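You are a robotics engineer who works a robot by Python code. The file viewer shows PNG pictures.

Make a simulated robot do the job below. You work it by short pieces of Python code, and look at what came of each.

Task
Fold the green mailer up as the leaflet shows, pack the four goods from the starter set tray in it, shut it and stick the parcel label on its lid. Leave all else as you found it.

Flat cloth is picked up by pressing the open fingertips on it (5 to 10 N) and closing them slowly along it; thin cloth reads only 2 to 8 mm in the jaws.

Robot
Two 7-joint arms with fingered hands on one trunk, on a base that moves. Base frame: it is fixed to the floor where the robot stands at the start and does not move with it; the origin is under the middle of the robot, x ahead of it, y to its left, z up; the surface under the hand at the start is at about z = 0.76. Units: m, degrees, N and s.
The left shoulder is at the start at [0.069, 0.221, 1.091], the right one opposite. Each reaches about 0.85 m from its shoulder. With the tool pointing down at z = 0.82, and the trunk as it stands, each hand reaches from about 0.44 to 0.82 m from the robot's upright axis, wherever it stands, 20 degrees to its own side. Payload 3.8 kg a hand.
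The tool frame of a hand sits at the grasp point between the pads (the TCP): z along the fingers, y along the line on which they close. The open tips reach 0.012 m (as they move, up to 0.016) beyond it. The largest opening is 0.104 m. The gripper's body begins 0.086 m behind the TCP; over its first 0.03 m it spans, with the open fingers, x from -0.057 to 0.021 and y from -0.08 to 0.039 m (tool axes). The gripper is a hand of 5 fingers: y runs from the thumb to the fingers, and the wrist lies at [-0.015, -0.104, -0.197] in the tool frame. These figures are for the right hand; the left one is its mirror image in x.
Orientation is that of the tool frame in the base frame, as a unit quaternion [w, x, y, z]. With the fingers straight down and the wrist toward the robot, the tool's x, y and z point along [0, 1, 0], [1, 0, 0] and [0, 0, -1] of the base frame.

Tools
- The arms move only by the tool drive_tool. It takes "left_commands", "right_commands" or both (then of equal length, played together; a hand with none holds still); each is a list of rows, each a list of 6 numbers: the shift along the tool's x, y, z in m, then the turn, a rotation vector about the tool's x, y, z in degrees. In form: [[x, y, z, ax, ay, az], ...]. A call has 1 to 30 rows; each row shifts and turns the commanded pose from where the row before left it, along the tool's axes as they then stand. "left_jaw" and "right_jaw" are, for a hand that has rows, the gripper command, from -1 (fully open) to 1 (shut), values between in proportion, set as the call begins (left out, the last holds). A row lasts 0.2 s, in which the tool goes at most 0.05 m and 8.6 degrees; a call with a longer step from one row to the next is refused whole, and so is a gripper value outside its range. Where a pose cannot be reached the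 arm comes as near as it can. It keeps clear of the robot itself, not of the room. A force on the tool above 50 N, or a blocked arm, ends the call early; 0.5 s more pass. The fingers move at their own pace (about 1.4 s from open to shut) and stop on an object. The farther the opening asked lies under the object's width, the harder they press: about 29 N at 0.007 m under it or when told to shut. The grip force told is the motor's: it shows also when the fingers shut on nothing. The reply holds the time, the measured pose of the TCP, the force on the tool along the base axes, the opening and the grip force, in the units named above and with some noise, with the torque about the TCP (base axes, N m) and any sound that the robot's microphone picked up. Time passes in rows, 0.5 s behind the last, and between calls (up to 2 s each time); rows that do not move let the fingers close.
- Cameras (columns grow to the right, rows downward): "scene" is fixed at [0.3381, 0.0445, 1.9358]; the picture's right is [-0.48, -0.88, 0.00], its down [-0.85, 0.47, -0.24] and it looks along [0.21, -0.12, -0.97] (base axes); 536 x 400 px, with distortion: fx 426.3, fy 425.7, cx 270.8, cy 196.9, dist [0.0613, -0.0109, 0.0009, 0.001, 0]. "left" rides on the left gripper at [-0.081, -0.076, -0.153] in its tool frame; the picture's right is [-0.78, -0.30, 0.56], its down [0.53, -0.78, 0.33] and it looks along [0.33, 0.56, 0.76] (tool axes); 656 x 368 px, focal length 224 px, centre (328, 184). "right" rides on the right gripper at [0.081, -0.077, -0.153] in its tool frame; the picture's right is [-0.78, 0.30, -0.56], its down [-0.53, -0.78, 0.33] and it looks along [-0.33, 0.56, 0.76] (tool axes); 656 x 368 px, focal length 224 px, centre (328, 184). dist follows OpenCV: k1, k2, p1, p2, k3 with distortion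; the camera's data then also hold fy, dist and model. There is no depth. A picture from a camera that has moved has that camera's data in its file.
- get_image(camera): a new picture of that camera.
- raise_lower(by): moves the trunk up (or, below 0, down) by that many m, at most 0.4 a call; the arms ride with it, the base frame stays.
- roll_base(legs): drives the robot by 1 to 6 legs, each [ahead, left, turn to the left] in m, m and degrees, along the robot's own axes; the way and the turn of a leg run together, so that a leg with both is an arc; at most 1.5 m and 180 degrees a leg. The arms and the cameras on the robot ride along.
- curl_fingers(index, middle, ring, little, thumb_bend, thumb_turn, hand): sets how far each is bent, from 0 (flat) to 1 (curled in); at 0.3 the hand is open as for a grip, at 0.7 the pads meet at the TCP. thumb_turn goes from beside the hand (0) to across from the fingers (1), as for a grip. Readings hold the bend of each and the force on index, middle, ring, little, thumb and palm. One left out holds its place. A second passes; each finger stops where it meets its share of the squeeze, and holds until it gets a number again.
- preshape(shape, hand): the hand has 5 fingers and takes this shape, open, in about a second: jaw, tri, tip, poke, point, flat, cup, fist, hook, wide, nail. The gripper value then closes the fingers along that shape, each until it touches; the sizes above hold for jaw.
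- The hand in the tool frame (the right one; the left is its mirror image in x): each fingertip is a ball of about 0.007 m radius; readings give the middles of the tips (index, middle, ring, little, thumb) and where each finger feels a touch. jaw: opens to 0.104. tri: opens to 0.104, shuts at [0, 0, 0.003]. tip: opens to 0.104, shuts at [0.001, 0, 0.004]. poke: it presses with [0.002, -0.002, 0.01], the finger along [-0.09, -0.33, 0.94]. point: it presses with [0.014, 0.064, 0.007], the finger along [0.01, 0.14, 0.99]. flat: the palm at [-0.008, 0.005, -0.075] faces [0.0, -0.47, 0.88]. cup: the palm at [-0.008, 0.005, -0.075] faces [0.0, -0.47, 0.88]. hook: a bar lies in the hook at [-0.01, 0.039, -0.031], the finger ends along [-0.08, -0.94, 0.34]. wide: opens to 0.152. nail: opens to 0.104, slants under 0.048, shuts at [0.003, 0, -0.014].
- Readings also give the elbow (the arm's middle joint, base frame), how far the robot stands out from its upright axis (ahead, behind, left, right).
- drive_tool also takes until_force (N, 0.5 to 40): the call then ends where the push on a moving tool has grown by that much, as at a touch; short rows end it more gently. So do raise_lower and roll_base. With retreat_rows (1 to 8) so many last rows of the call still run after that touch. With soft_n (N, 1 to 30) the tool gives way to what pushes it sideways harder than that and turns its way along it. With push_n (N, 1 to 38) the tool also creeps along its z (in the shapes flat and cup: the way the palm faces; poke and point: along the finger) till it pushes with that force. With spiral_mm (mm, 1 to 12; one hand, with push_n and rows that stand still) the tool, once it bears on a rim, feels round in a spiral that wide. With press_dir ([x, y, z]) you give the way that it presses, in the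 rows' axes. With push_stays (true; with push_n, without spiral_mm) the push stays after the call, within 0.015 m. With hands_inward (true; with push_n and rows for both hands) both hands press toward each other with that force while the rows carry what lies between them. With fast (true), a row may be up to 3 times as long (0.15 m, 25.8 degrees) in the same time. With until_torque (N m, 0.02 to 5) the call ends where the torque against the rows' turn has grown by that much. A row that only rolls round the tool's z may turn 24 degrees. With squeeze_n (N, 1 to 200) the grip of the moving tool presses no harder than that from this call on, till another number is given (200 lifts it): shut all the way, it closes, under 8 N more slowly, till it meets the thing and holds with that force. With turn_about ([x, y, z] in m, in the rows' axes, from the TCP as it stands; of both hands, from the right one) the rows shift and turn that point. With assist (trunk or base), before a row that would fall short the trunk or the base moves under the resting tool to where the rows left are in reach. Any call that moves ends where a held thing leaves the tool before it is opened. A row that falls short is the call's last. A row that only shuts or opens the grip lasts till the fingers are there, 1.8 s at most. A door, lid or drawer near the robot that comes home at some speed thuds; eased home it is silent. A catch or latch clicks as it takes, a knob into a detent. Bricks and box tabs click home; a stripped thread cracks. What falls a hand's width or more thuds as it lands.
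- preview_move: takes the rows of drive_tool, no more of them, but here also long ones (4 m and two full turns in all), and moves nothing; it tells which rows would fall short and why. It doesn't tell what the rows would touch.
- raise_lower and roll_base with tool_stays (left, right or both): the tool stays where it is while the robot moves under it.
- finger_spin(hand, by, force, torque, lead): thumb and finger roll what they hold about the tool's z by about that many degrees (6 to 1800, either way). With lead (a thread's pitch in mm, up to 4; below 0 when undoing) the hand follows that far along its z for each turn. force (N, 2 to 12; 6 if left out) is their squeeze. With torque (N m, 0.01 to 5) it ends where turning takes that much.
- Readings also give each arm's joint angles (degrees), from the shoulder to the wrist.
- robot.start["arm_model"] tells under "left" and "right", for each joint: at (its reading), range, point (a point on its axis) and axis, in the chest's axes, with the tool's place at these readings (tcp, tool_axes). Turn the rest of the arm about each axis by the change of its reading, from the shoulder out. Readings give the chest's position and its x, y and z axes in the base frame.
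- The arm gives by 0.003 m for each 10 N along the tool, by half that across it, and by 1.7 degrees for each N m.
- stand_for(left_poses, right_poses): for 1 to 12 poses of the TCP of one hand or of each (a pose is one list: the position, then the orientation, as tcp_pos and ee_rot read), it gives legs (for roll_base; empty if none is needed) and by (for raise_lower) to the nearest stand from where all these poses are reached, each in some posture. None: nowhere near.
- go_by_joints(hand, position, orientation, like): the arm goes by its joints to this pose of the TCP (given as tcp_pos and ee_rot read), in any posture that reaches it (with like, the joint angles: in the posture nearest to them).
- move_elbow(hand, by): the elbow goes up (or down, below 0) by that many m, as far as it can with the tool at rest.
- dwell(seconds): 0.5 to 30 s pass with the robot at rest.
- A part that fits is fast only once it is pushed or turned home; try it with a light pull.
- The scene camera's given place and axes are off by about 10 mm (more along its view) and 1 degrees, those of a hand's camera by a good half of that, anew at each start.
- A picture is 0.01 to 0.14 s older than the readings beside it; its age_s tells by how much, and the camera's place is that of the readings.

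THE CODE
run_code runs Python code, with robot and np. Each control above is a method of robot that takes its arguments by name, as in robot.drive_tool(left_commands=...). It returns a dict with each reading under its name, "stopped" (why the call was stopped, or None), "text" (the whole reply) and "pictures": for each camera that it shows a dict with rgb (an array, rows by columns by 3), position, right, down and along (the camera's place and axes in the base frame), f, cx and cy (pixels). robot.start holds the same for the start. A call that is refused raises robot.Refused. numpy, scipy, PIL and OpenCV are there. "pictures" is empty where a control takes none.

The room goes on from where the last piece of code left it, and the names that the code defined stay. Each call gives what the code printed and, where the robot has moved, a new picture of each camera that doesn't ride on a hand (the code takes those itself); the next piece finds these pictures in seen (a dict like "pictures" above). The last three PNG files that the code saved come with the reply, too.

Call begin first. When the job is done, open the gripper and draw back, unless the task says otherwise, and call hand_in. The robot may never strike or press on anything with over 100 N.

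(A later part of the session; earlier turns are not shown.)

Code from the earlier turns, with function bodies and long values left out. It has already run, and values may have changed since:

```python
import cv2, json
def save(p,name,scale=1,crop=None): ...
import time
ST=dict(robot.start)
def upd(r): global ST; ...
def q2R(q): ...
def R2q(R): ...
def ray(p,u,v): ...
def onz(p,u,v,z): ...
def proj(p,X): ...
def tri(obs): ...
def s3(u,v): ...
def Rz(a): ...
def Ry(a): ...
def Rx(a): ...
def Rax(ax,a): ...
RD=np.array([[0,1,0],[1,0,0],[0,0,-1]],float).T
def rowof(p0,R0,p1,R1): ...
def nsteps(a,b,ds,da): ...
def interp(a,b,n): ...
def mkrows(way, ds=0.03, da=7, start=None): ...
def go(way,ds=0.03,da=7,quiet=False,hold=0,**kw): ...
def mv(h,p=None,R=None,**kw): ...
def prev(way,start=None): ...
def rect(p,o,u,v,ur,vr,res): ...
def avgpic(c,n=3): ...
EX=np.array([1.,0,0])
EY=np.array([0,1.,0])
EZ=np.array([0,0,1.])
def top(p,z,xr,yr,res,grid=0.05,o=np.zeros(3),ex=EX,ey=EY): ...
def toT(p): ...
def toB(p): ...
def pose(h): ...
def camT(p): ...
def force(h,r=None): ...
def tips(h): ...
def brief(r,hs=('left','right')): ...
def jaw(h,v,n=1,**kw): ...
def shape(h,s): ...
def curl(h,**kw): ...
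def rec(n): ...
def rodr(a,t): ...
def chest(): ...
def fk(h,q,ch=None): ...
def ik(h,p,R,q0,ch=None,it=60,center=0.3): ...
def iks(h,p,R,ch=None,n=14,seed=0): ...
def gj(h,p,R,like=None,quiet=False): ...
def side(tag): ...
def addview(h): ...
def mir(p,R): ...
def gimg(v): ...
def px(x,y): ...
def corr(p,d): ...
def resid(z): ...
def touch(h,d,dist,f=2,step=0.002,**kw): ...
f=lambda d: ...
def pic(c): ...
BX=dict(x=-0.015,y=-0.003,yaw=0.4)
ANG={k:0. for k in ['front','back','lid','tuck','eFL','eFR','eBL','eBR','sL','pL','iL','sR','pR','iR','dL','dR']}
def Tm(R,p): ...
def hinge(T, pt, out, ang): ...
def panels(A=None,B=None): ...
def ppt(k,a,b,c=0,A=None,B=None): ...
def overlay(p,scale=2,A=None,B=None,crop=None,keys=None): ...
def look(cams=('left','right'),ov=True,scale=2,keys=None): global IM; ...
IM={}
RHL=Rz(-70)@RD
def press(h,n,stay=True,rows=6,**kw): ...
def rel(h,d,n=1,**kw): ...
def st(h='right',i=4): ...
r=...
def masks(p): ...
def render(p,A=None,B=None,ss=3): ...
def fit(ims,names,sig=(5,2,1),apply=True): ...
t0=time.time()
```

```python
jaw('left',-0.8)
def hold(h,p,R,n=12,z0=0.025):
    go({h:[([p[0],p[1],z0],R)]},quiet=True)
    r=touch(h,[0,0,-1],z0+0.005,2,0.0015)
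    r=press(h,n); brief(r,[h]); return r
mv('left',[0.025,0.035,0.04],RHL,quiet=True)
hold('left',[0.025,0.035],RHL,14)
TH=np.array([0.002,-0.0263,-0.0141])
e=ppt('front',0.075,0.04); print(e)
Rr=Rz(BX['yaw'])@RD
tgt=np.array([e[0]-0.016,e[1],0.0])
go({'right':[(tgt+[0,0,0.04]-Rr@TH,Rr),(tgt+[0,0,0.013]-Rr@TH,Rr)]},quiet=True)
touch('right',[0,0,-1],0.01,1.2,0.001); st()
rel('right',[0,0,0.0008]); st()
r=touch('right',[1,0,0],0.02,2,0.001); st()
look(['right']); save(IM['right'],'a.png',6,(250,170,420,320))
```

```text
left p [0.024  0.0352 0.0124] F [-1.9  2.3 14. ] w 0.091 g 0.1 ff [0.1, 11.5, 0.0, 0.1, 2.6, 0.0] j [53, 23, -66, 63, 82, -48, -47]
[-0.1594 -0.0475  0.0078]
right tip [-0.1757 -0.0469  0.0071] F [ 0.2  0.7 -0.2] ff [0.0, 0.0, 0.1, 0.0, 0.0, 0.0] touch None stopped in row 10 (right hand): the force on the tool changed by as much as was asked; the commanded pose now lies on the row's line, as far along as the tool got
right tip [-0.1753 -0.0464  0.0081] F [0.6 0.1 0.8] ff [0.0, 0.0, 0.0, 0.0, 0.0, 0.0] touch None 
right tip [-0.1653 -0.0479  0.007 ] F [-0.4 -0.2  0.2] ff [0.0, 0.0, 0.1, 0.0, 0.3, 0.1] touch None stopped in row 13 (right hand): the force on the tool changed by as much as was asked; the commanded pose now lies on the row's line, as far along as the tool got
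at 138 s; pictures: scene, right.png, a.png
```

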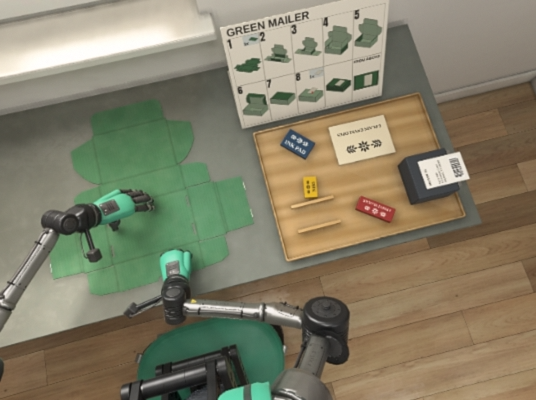

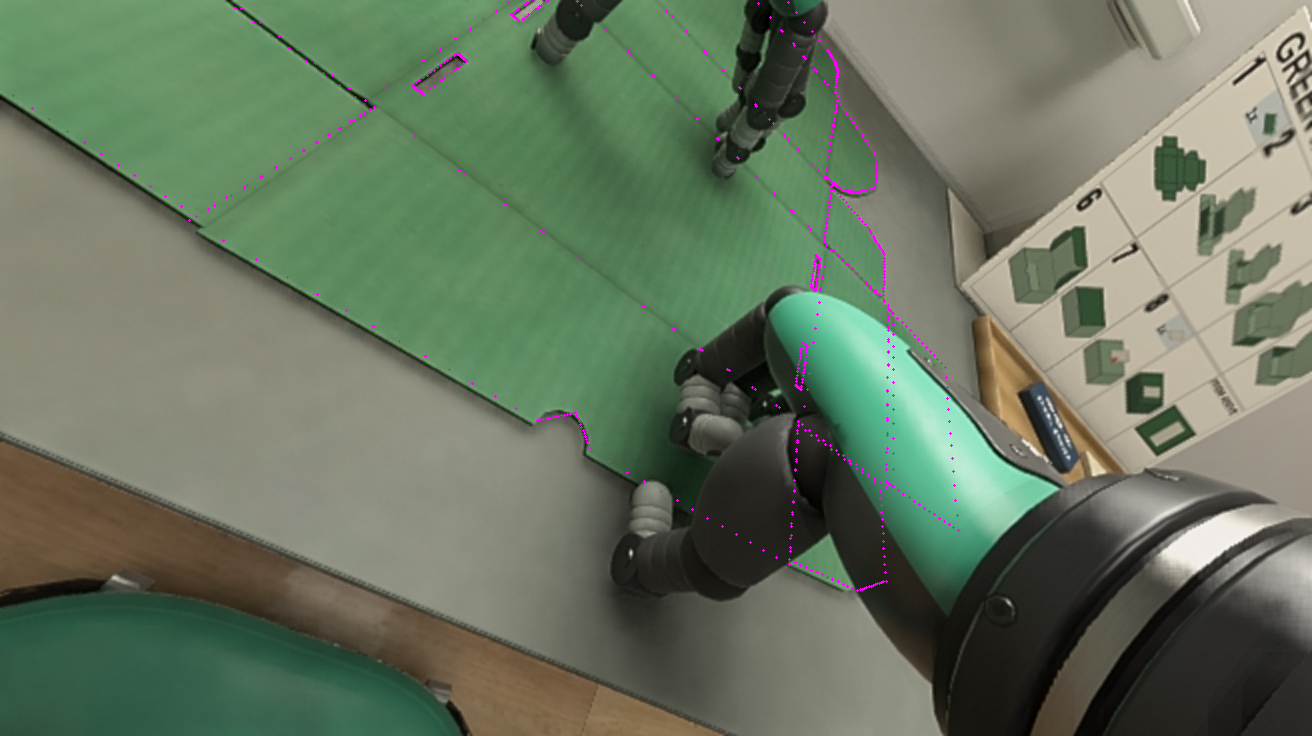

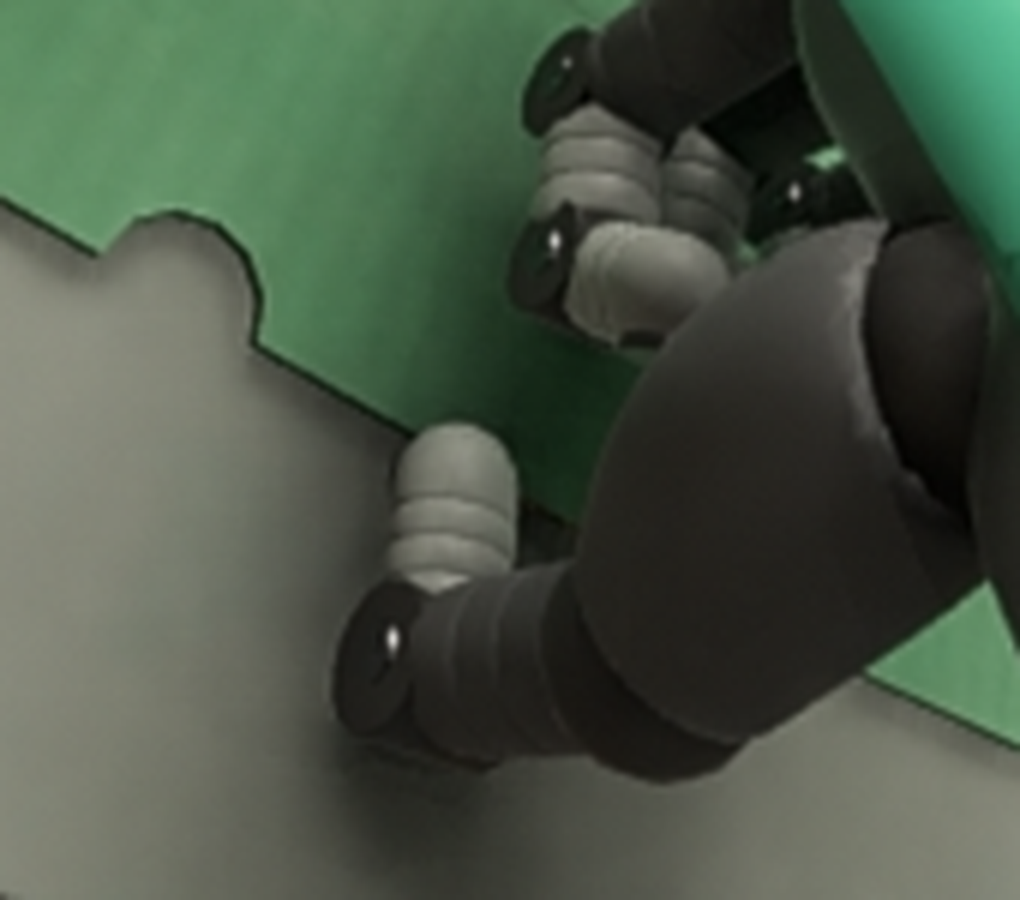

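```python
def rows_from_deltas(h,ds):
    p,R=pose(h); return [[float(x) for x in R.T@np.array(d,float)]+[0,0,0] for d in ds]
def pushlift(h,inw,n,deltas,**kw):
    p,R=pose(h)
    return upd(robot.drive_tool(**{h+'_commands':rows_from_deltas(h,deltas)},push_n=n,press_dir=[float(x) for x in R.T@np.array(inw,float)],**kw))
inw=Rz(BX['yaw'])@EX
r=pushlift('right',inw,3,[[0,0,0]]*4); st(); brief(r,[])
r=pushlift('right',inw,3,[[0,0,0.001]]*6); st()
r=pushlift('right',inw,3,[[0.0002,0,0.0012]]*6); st()
look(['right']); save(IM['right'],'a.png',6,(250,170,420,320))
```

```text
right tip [-0.1642 -0.0477  0.0089] F [-3.5 -0.3 -0.3] ff [0.0, 0.0, 0.0, 0.0, 2.7, 0.1] touch [None, None, None, None, [-0.0003, -0.0215, -0.0079]] 
right tip [-0.1652 -0.0478  0.0136] F [-3.   0.3 -0.3] ff [0.0, 0.0, 0.0, 0.0, 2.9, 0.0] touch [None, None, None, None, [-0.003, -0.0214, -0.0075]] 
right tip [-0.1613 -0.0471  0.0217] F [ 0.4  0.1 -0.6] ff [0.0, 0.1, 0.1, 0.2, 0.0, 0.0] touch None
at 142 s; pictures: scene, right.png, a.png
```

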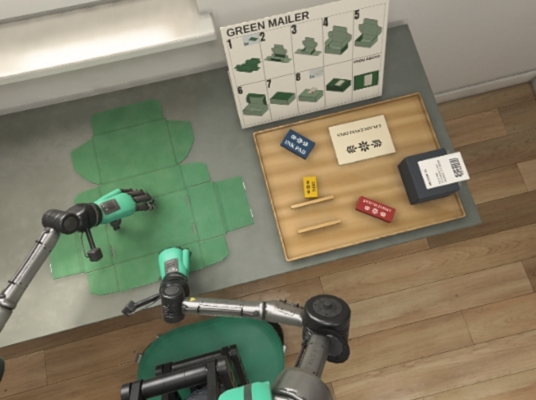

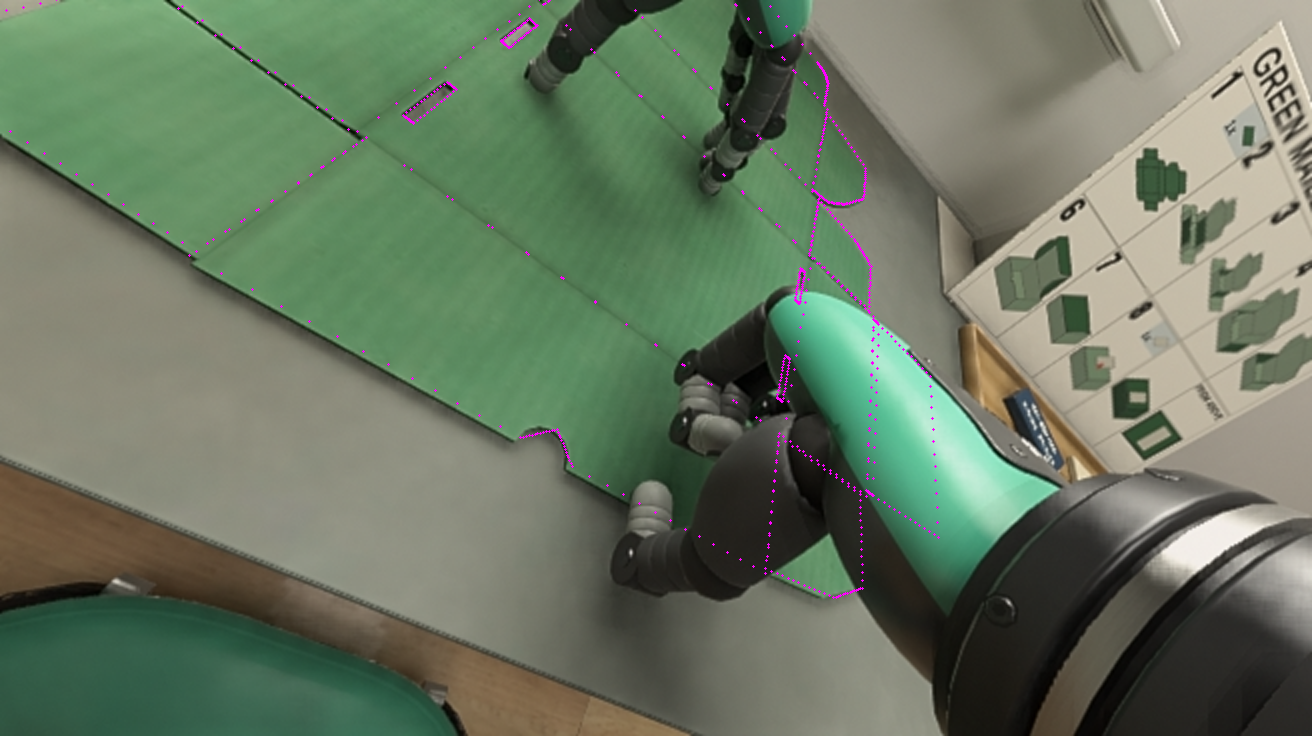

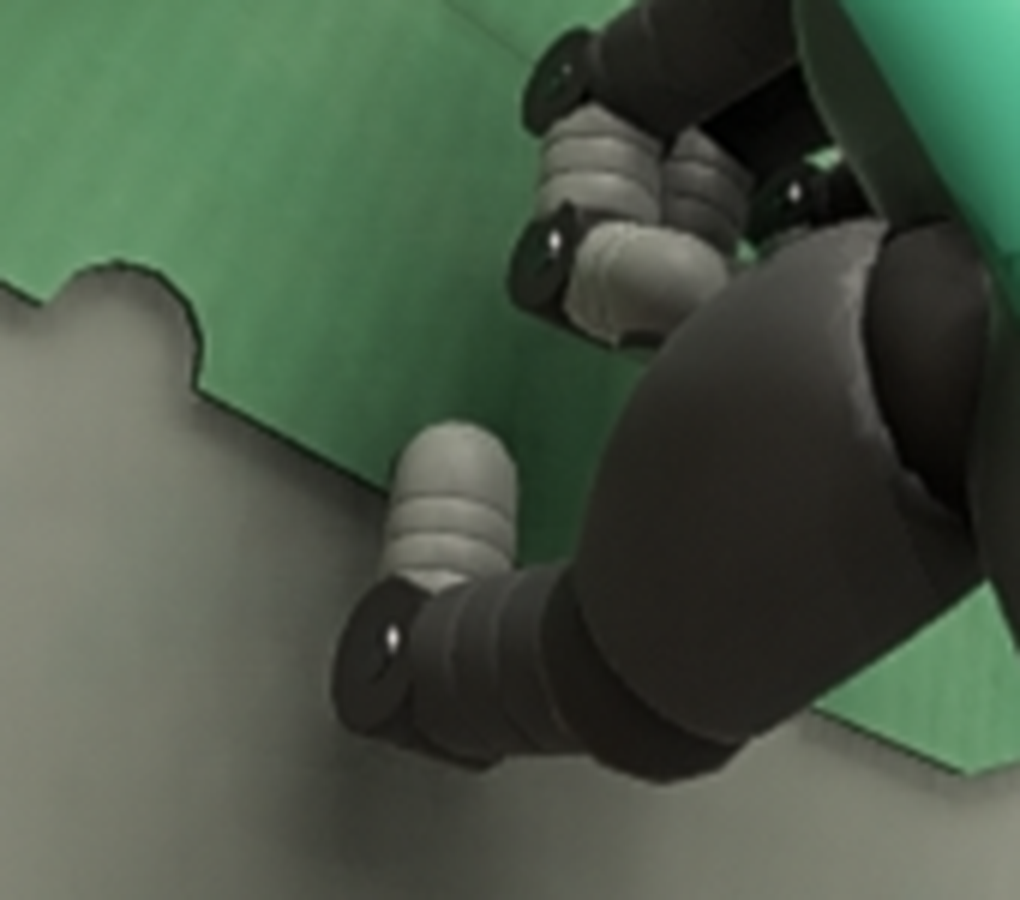

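```python
mv('right',pose('right')[0]+[-0.02,0,0.04],None,quiet=True)
shape('right','tip'); jaw('right',0.3); curl('right',index=0.97); rec('thumbpad')
TP=np.array(ST['right_fingertips'][4])
look(['left','right','scene']); fit([IM['left'],IM['right'],IM['scene']],['x','y','yaw','front'])
e=ppt('front',0.075,0.04); print(e)
Rr=Rz(BX['yaw'])@RD
tgt=np.array([e[0]-0.018,e[1],0.0])
go({'right':[(tgt+[0,0,0.04]-Rr@TP,Rr),(tgt+[0,0,0.016]-Rr@TP,Rr)]},quiet=True)
touch('right',[0,0,-1],0.012,1.5,0.001); st(); print(ST['right_touch'] if 'right_touch' in ST else None, pose('right')[0])
r=touch('right',[1,0,0],0.02,2.5,0.001); st()
look(['right']); save(IM['right'],'a.png',6,(250,170,420,320)); save(IM['left'],'left.png',2)
```

```text
thumbpad [0.8, 0.93, 0.95, 0.96, 0.58, 1.0] 0.0064 [[0.0039, -0.0133, -0.0139], [-0.0088, -0.0041, -0.0483], [-0.0252, -0.0071, -0.0549], [-0.0378, -0.0079, -0.0618], [0.0004, -0.0262, 0.0025]]
{'x': -0.0097, 'y': -0.0014, 'yaw': 1.9, 'front': 2.9}
[-0.1602 -0.0464  0.0055]
right tip [-0.179  -0.0458  0.0093] F [ 0.6 -0.4 -0.3] ff [0.1, 0.1, 0.0, 0.0, 0.0, 0.0] touch None stopped in row 9 (right hand): the force on the tool changed by as much as was asked; the commanded pose now lies on the row's line, as far along as the tool got
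[None, None, None, None, [-0.003, -0.0214, -0.0075]] [-0.1517 -0.0453  0.0128]
right tip [-0.174  -0.0458  0.008 ] F [-0.7  0.7  3.2] ff [0.0, 0.0, 0.1, 0.0, 2.4, 0.1] touch [None, None, None, None, [0.001, -0.0296, 0.012]] stopped in row 7 (right hand): the force on the tool changed by as much as was asked; the commanded pose now lies on the row's line, as far along as the tool got
at 152 s; pictures: scene, right.png, a.png, left.png
```

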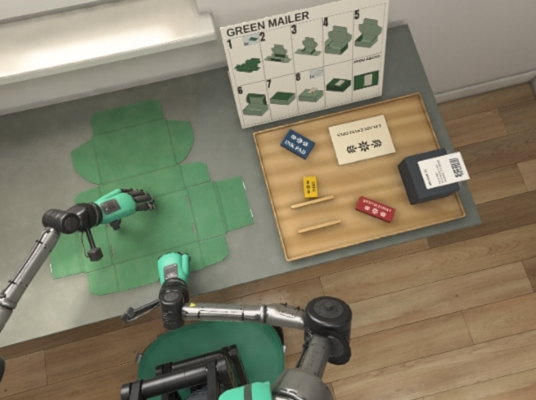

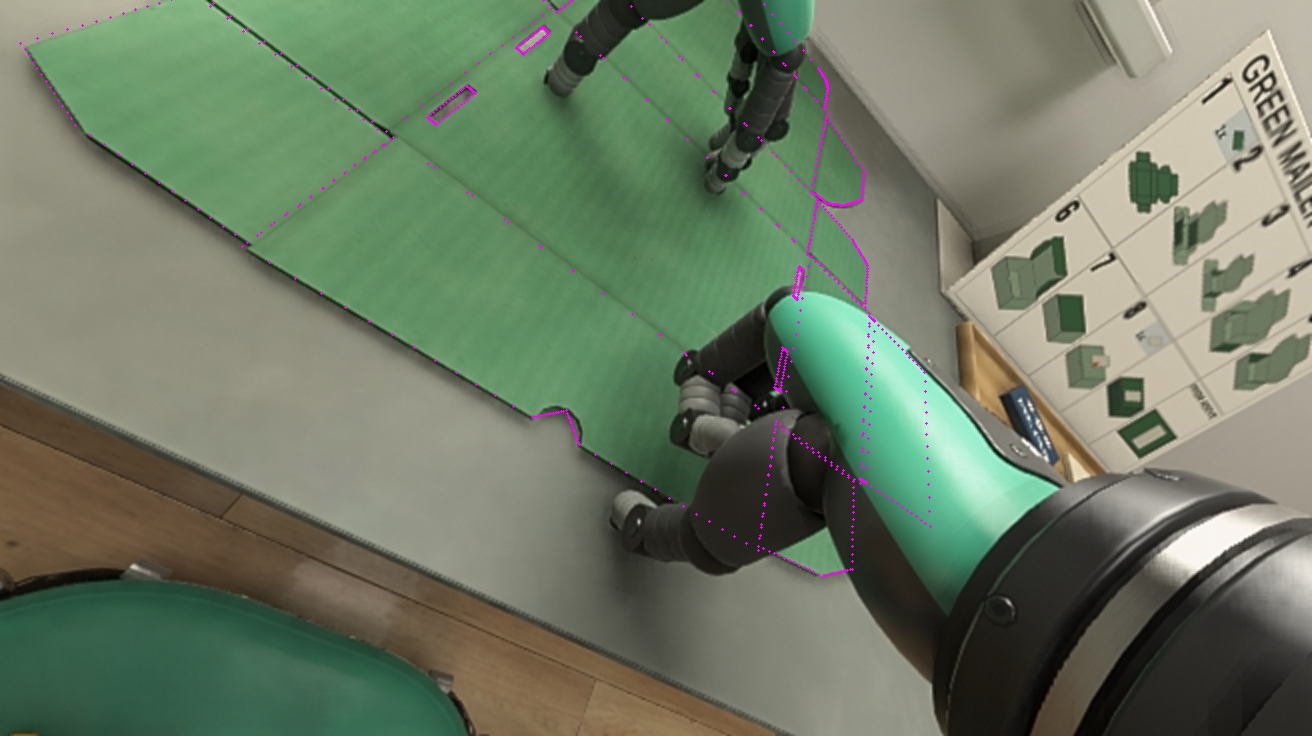

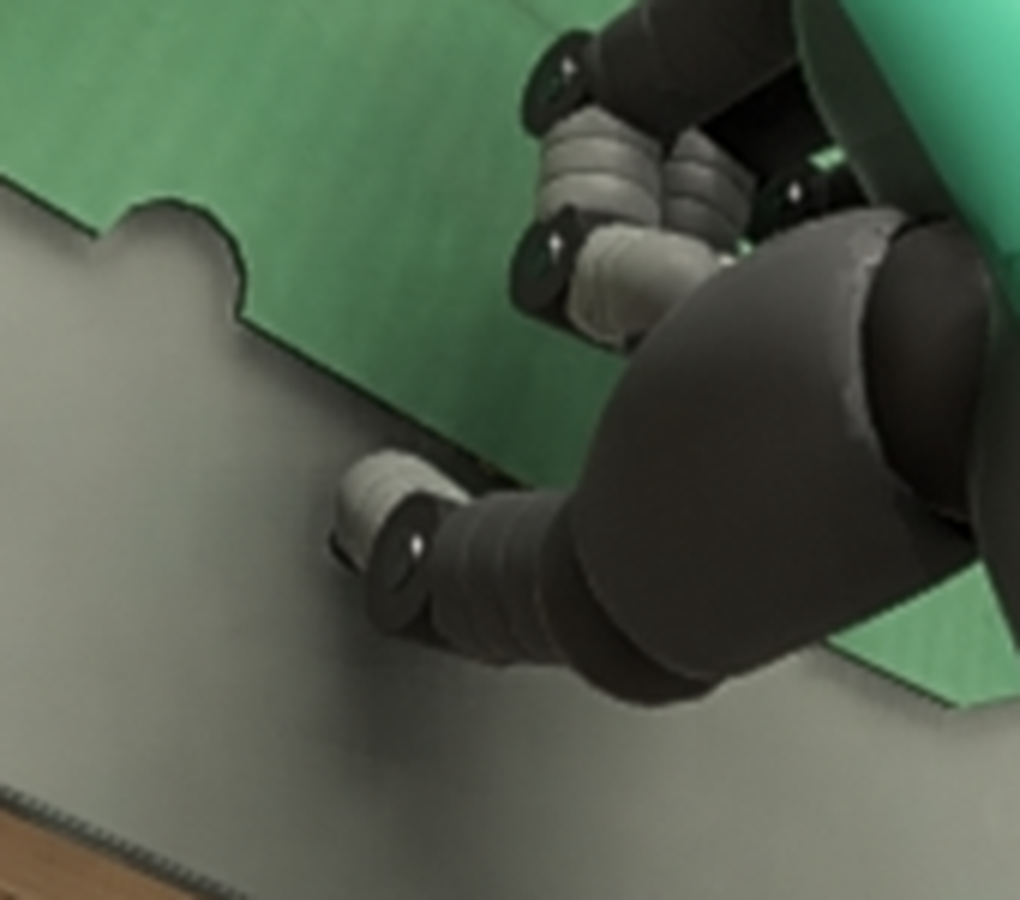

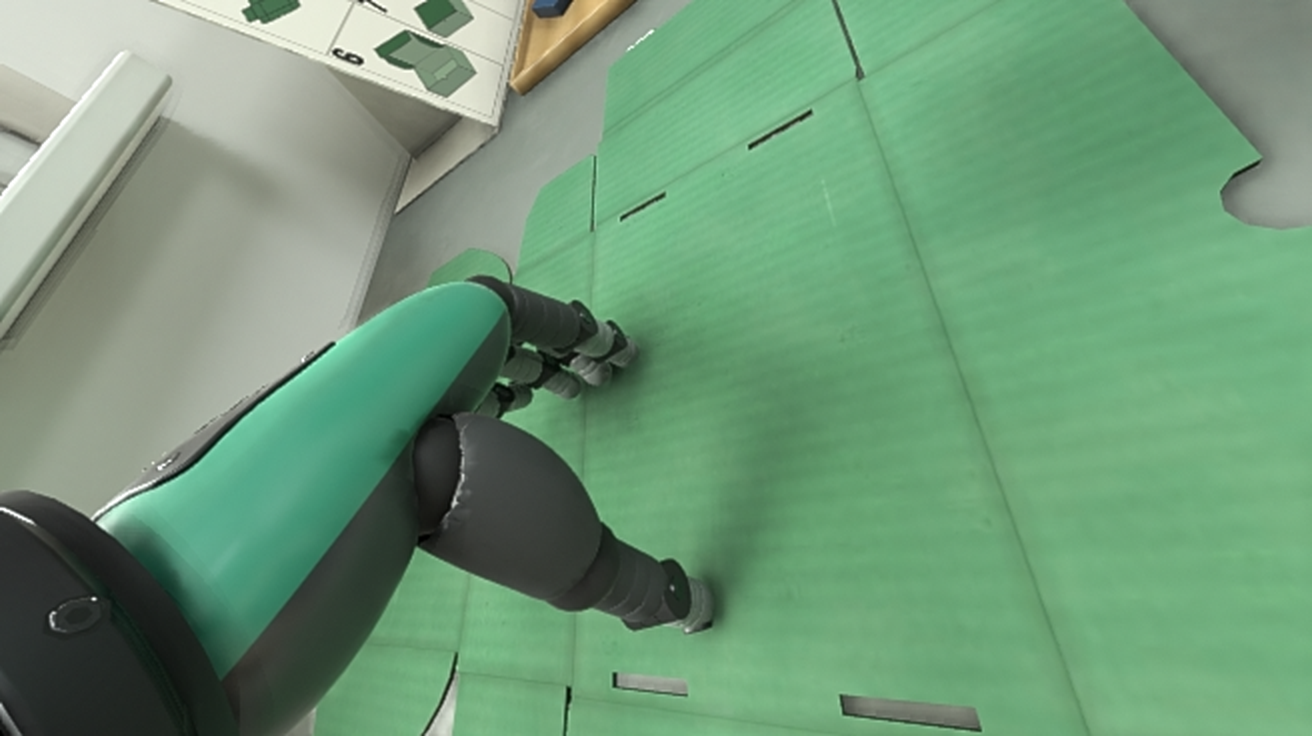

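```python
ST.pop('right_touch',None)
def upd(r):
    for h in ('left','right'):
        if h+'_tcp_pos' in r: ST[h+'_touch']=None
    ST.update(r); return r
rel('right',[0,0,0.0018],2); st()
r=pushlift('right',inw,4,[[0,0,0]]*10); st()
def thumb_path(h,pts,Rs,off):
    return [(np.array(p)-R@off,R) for p,R in zip(pts,Rs)]
p0=tips('right')[4]; R0=pose('right')[1]; off=np.array(ST['right_fingertips'][4])
hx=ppt('front',0,0.04)
path=[];n=8
for i in range(1,n+1):
    th=np.radians(14*i/n); side_=Rz(BX['yaw'])@EY
    c=hx+Rax(side_,np.degrees(th))@(p0-hx); Ri=Rax(side_,-15*i/n)@R0
    path.append((c-Ri@off,Ri))
rows=mkrows({'right':path})['right']
r=upd(robot.drive_tool(right_commands=rows,push_n=4,press_dir=[float(x) for x in R0.T@inw])); st()
look(['right']); save(IM['right'],'a.png',6,(250,170,420,320))
```

```text
right tip [-0.175  -0.0474  0.0101] F [0.6 0.5 0.7] ff [0.1, 0.1, 0.0, 0.0, 0.0, 0.0] touch None 
right tip [-0.1605 -0.0464  0.0105] F [-0.1 -0.1  0.5] ff [0.0, 0.0, 0.0, 0.1, 0.3, 0.1] touch None 
right tip [-0.1447 -0.0452  0.0284] F [ 0.5 -0.5 -0.7] ff [0.0, 0.1, 0.1, 0.1, 0.0, 0.0] touch None
at 158 s; pictures: scene, right.png, a.png
```

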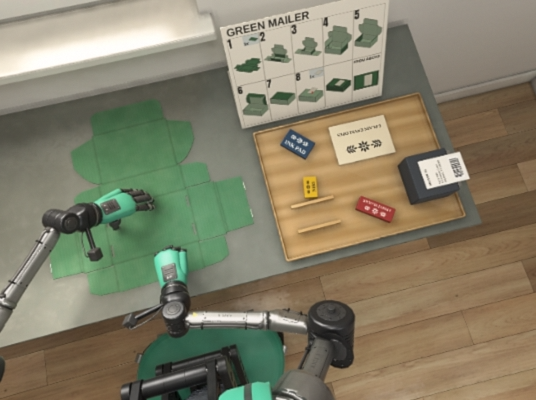

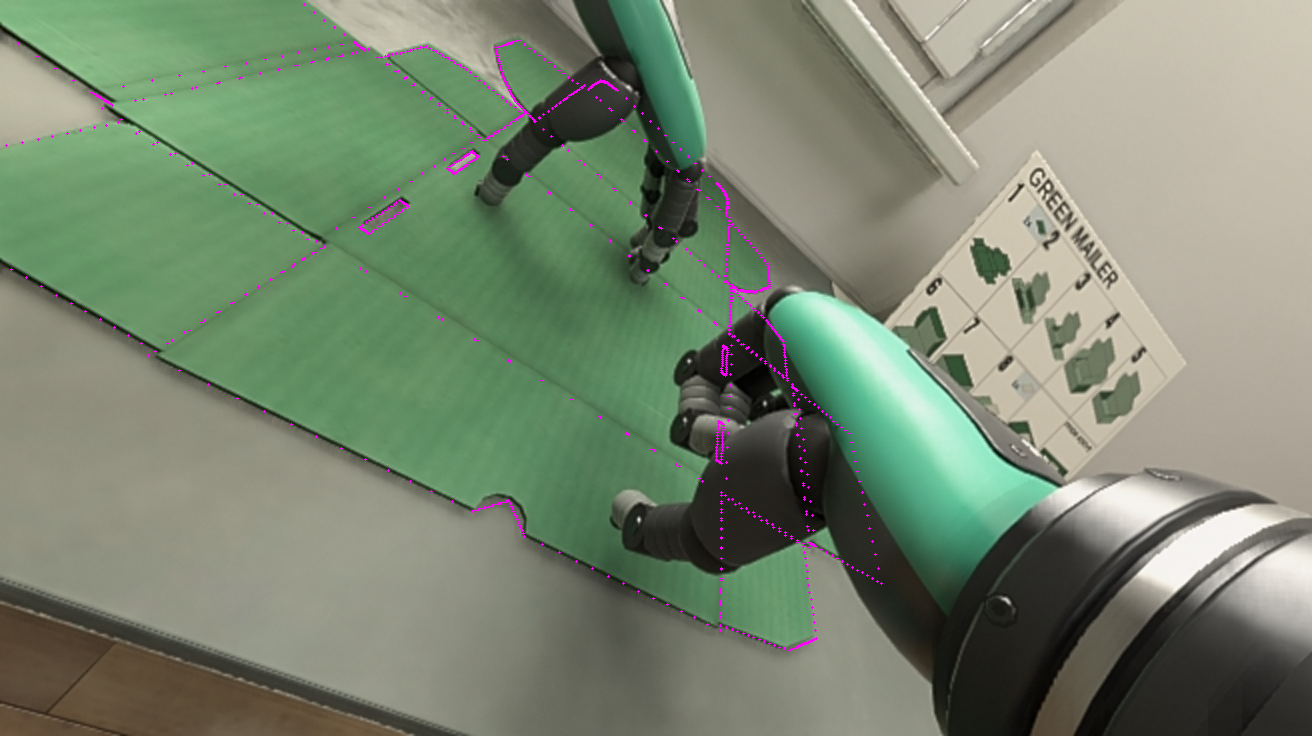

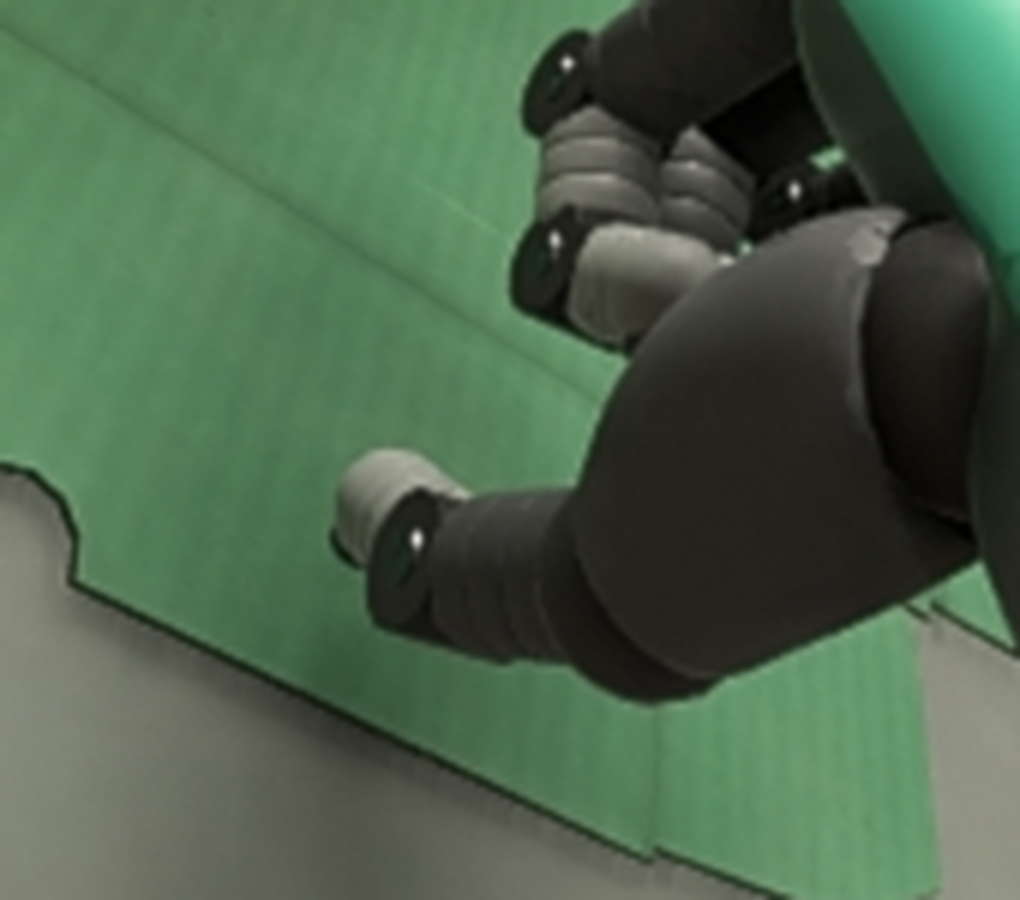

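```python
mv('right',pose('right')[0]+[-0.03,0,0.04],RD,quiet=True)
shape('right','nail'); jaw('right',0.3); curl('right',index=0.97); rec('thumbnail')
TH=np.array(ST['right_fingertips'][4])
r=press('left',18); brief(r,['left'])
e=ppt('front',0.075,0.04)
Rr=Rz(BX['yaw'])@Ry(-4)@RD
tgt=np.array([e[0]-0.014,e[1],0.0])
go({'right':[(tgt+[0,0,0.04]-Rr@TH,Rr),(tgt+[0,0,0.013]-Rr@TH,Rr)]},quiet=True)
touch('right',[0,0,-1],0.012,1.5,0.001); st()
rel('right',[0.008,0,0],4,push_n=3); st()
for i in range(6):
    r=rel('right',[0.002,0,0],2,push_n=3); st()
    if force('right')[0]<-6.5: break
save(avgpic('right',2),'b.png',6,(250,170,420,320))
ds=[];L=0.075
ths=np.radians(np.linspace(1,21,7))
for a,b in zip(ths[:-1],ths[1:]): ds.append(inw*L*(np.cos(a)-np.cos(b))+EZ*L*(np.sin(b)-np.sin(a)))
r=upd(robot.drive_tool(right_commands=rows_from_deltas('right',ds))); st()
look(['right']); save(IM['right'],'a.png',6,(250,170,420,320))
```

```text
thumbnail [0.87, 0.93, 0.95, 0.96, 0.47, 1.0] 0.0136 [[0.0052, -0.0058, -0.0344], [-0.01, -0.0041, -0.047], [-0.0252, -0.0071, -0.0566], [-0.0357, -0.0085, -0.0624], [0.0026, -0.0251, -0.0147]]
left p [0.0242 0.0323 0.0132] F [ 1.5  0.4 17.3] w 0.0892 g 0.0 ff [0.1, 12.9, 0.0, 0.1, 4.0, 0.0] j [53, 22, -66, 63, 82, -48, -47]
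right tip [-0.1754 -0.0479  0.008 ] F [-0.2  0.3  0.2] ff [0.0, 0.0, 0.0, 0.1, 0.0, 0.0] touch None stopped in row 10 (right hand): the force on the tool changed by as much as was asked; the commanded pose now lies on the row's line, as far along as the tool got
right tip [-0.1675 -0.0486  0.007 ] F [-0.9 -1.4  1.3] ff [0.1, 0.0, 0.0, 0.0, 2.0, 0.0] touch [None, None, None, None, [-0.0013, -0.0269, -0.0069]] 
right tip [-0.1643 -0.0491  0.0074] F [-2.9  0.9  2.2] ff [0.0, 0.0, 0.1, 0.1, 3.7, 0.1] touch [None, None, None, None, [-0.0016, -0.0253, -0.0063]] 
right tip [-0.1639 -0.048   0.0075] F [-3.6 -0.4  3.4] ff [0.1, 0.0, 0.0, 0.0, 5.0, 0.0] touch [None, None, None, None, [-0.0012, -0.0231, -0.0072]] 
right tip [-0.1639 -0.0488  0.0077] F [-6.1 -0.8  3.9] ff [0.1, 0.0, 0.0, 0.0, 6.5, 0.0] touch [None, None, None, None, [-0.002, -0.0231, -0.0062]] 
right tip [-0.1659 -0.0481  0.0074] F [-8.4 -1.   4.3] ff [0.1, 0.0, 0.0, 0.0, 9.2, 0.1] touch [None, None, None, None, [-0.0009, -0.0229, -0.0072]] 
right tip [-0.1545 -0.0468  0.0348] F [0.8 0.5 0.1] ff [0.0, 0.0, 0.0, 0.1, 0.0, 0.0] touch None
at 174 s; pictures: scene, b.png, right.png, a.png
```

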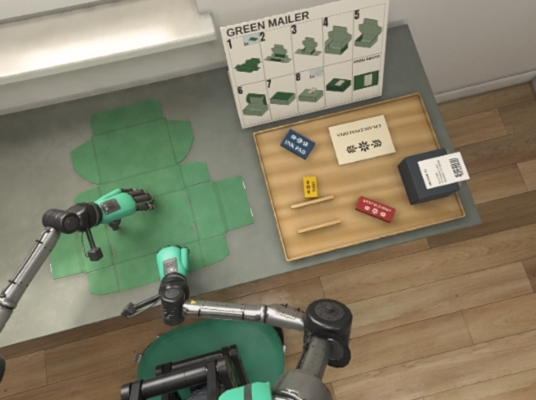

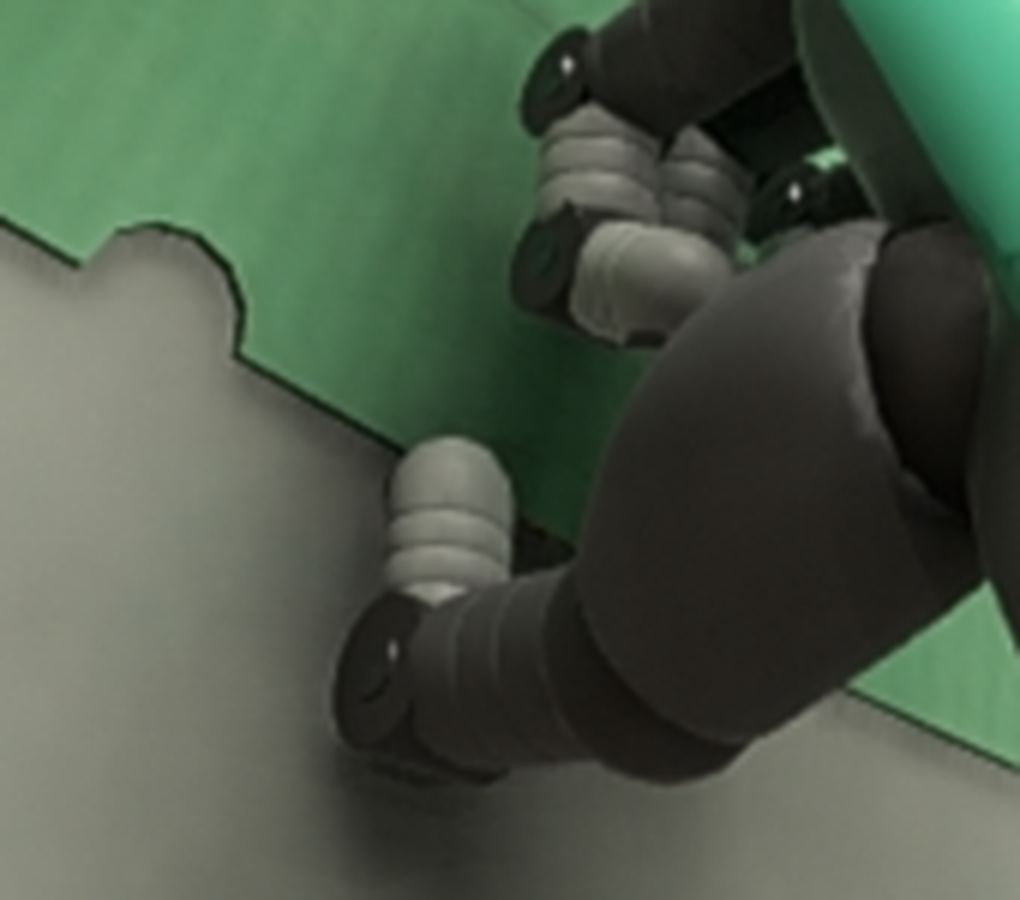

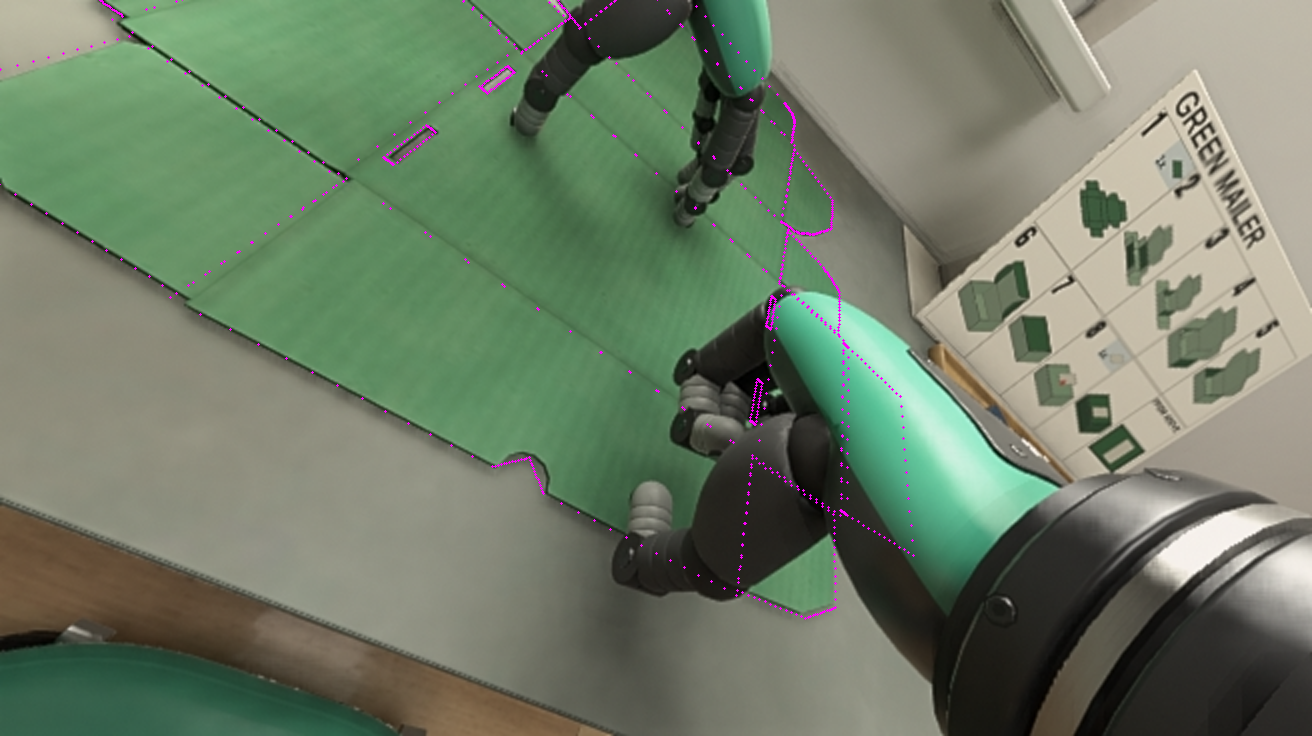

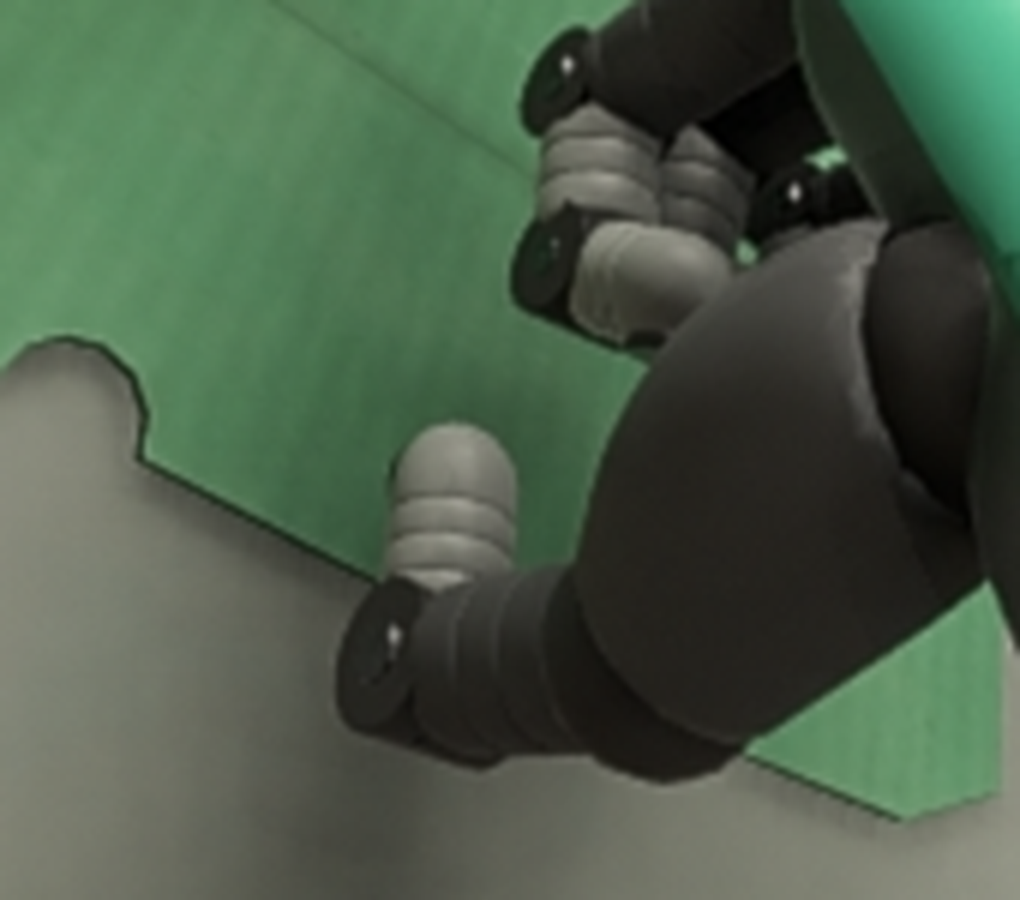

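```python
mv('right',[-0.17,-0.17,0.10],RD,quiet=True)
r=press('left',9,stay=False,rows=5); brief(r,['left'])
p_,R_=pose('left')
rows=mkrows({'left':[(p_+[-0.10,0,0],Rz(-1.9)@R_)]},ds=0.006)['left']
r=upd(robot.drive_tool(left_commands=rows,push_n=9,push_stays=True)); brief(r,['left'])
BX['x']-=0.10; BX['yaw']=0
look(['left','right','scene']); fit([IM['left'],IM['right'],IM['scene']],['x','y','yaw','front'],sig=(8,4,2,1))
save(overlay(IM['right']),'right.png');save(overlay(IM['left']),'left.png'); save(overlay(IM['scene'],4,crop=(20,70,290,350)),'scene.png')
print(onz(IM['scene'],50,336,0),onz(IM['scene'],260,283,0))
```

```text
left p [0.0244 0.0354 0.0141] F [ 1.9 -0.6  8.4] w 0.0897 g 0.1 ff [0.0, 6.5, 0.1, 0.0, 1.4, 0.0] j [53, 23, -66, 64, 81, -49, -46]
left p [-0.0736  0.0374  0.014 ] F [3.1 1.1 8.7] w 0.0894 g 0.0 ff [0.1, 6.0, 0.0, 0.0, 3.0, 0.1] j [45, 37, -68, 91, 70, -46, -30]
{'x': -0.0654, 'y': 0.0039, 'yaw': -0.7, 'front': 17.7}
[-0.2313  0.2917  0.    ] [-0.2323 -0.2591  0.    ]
at 181 s; pictures: scene, right.png, left.png, scene.png
```

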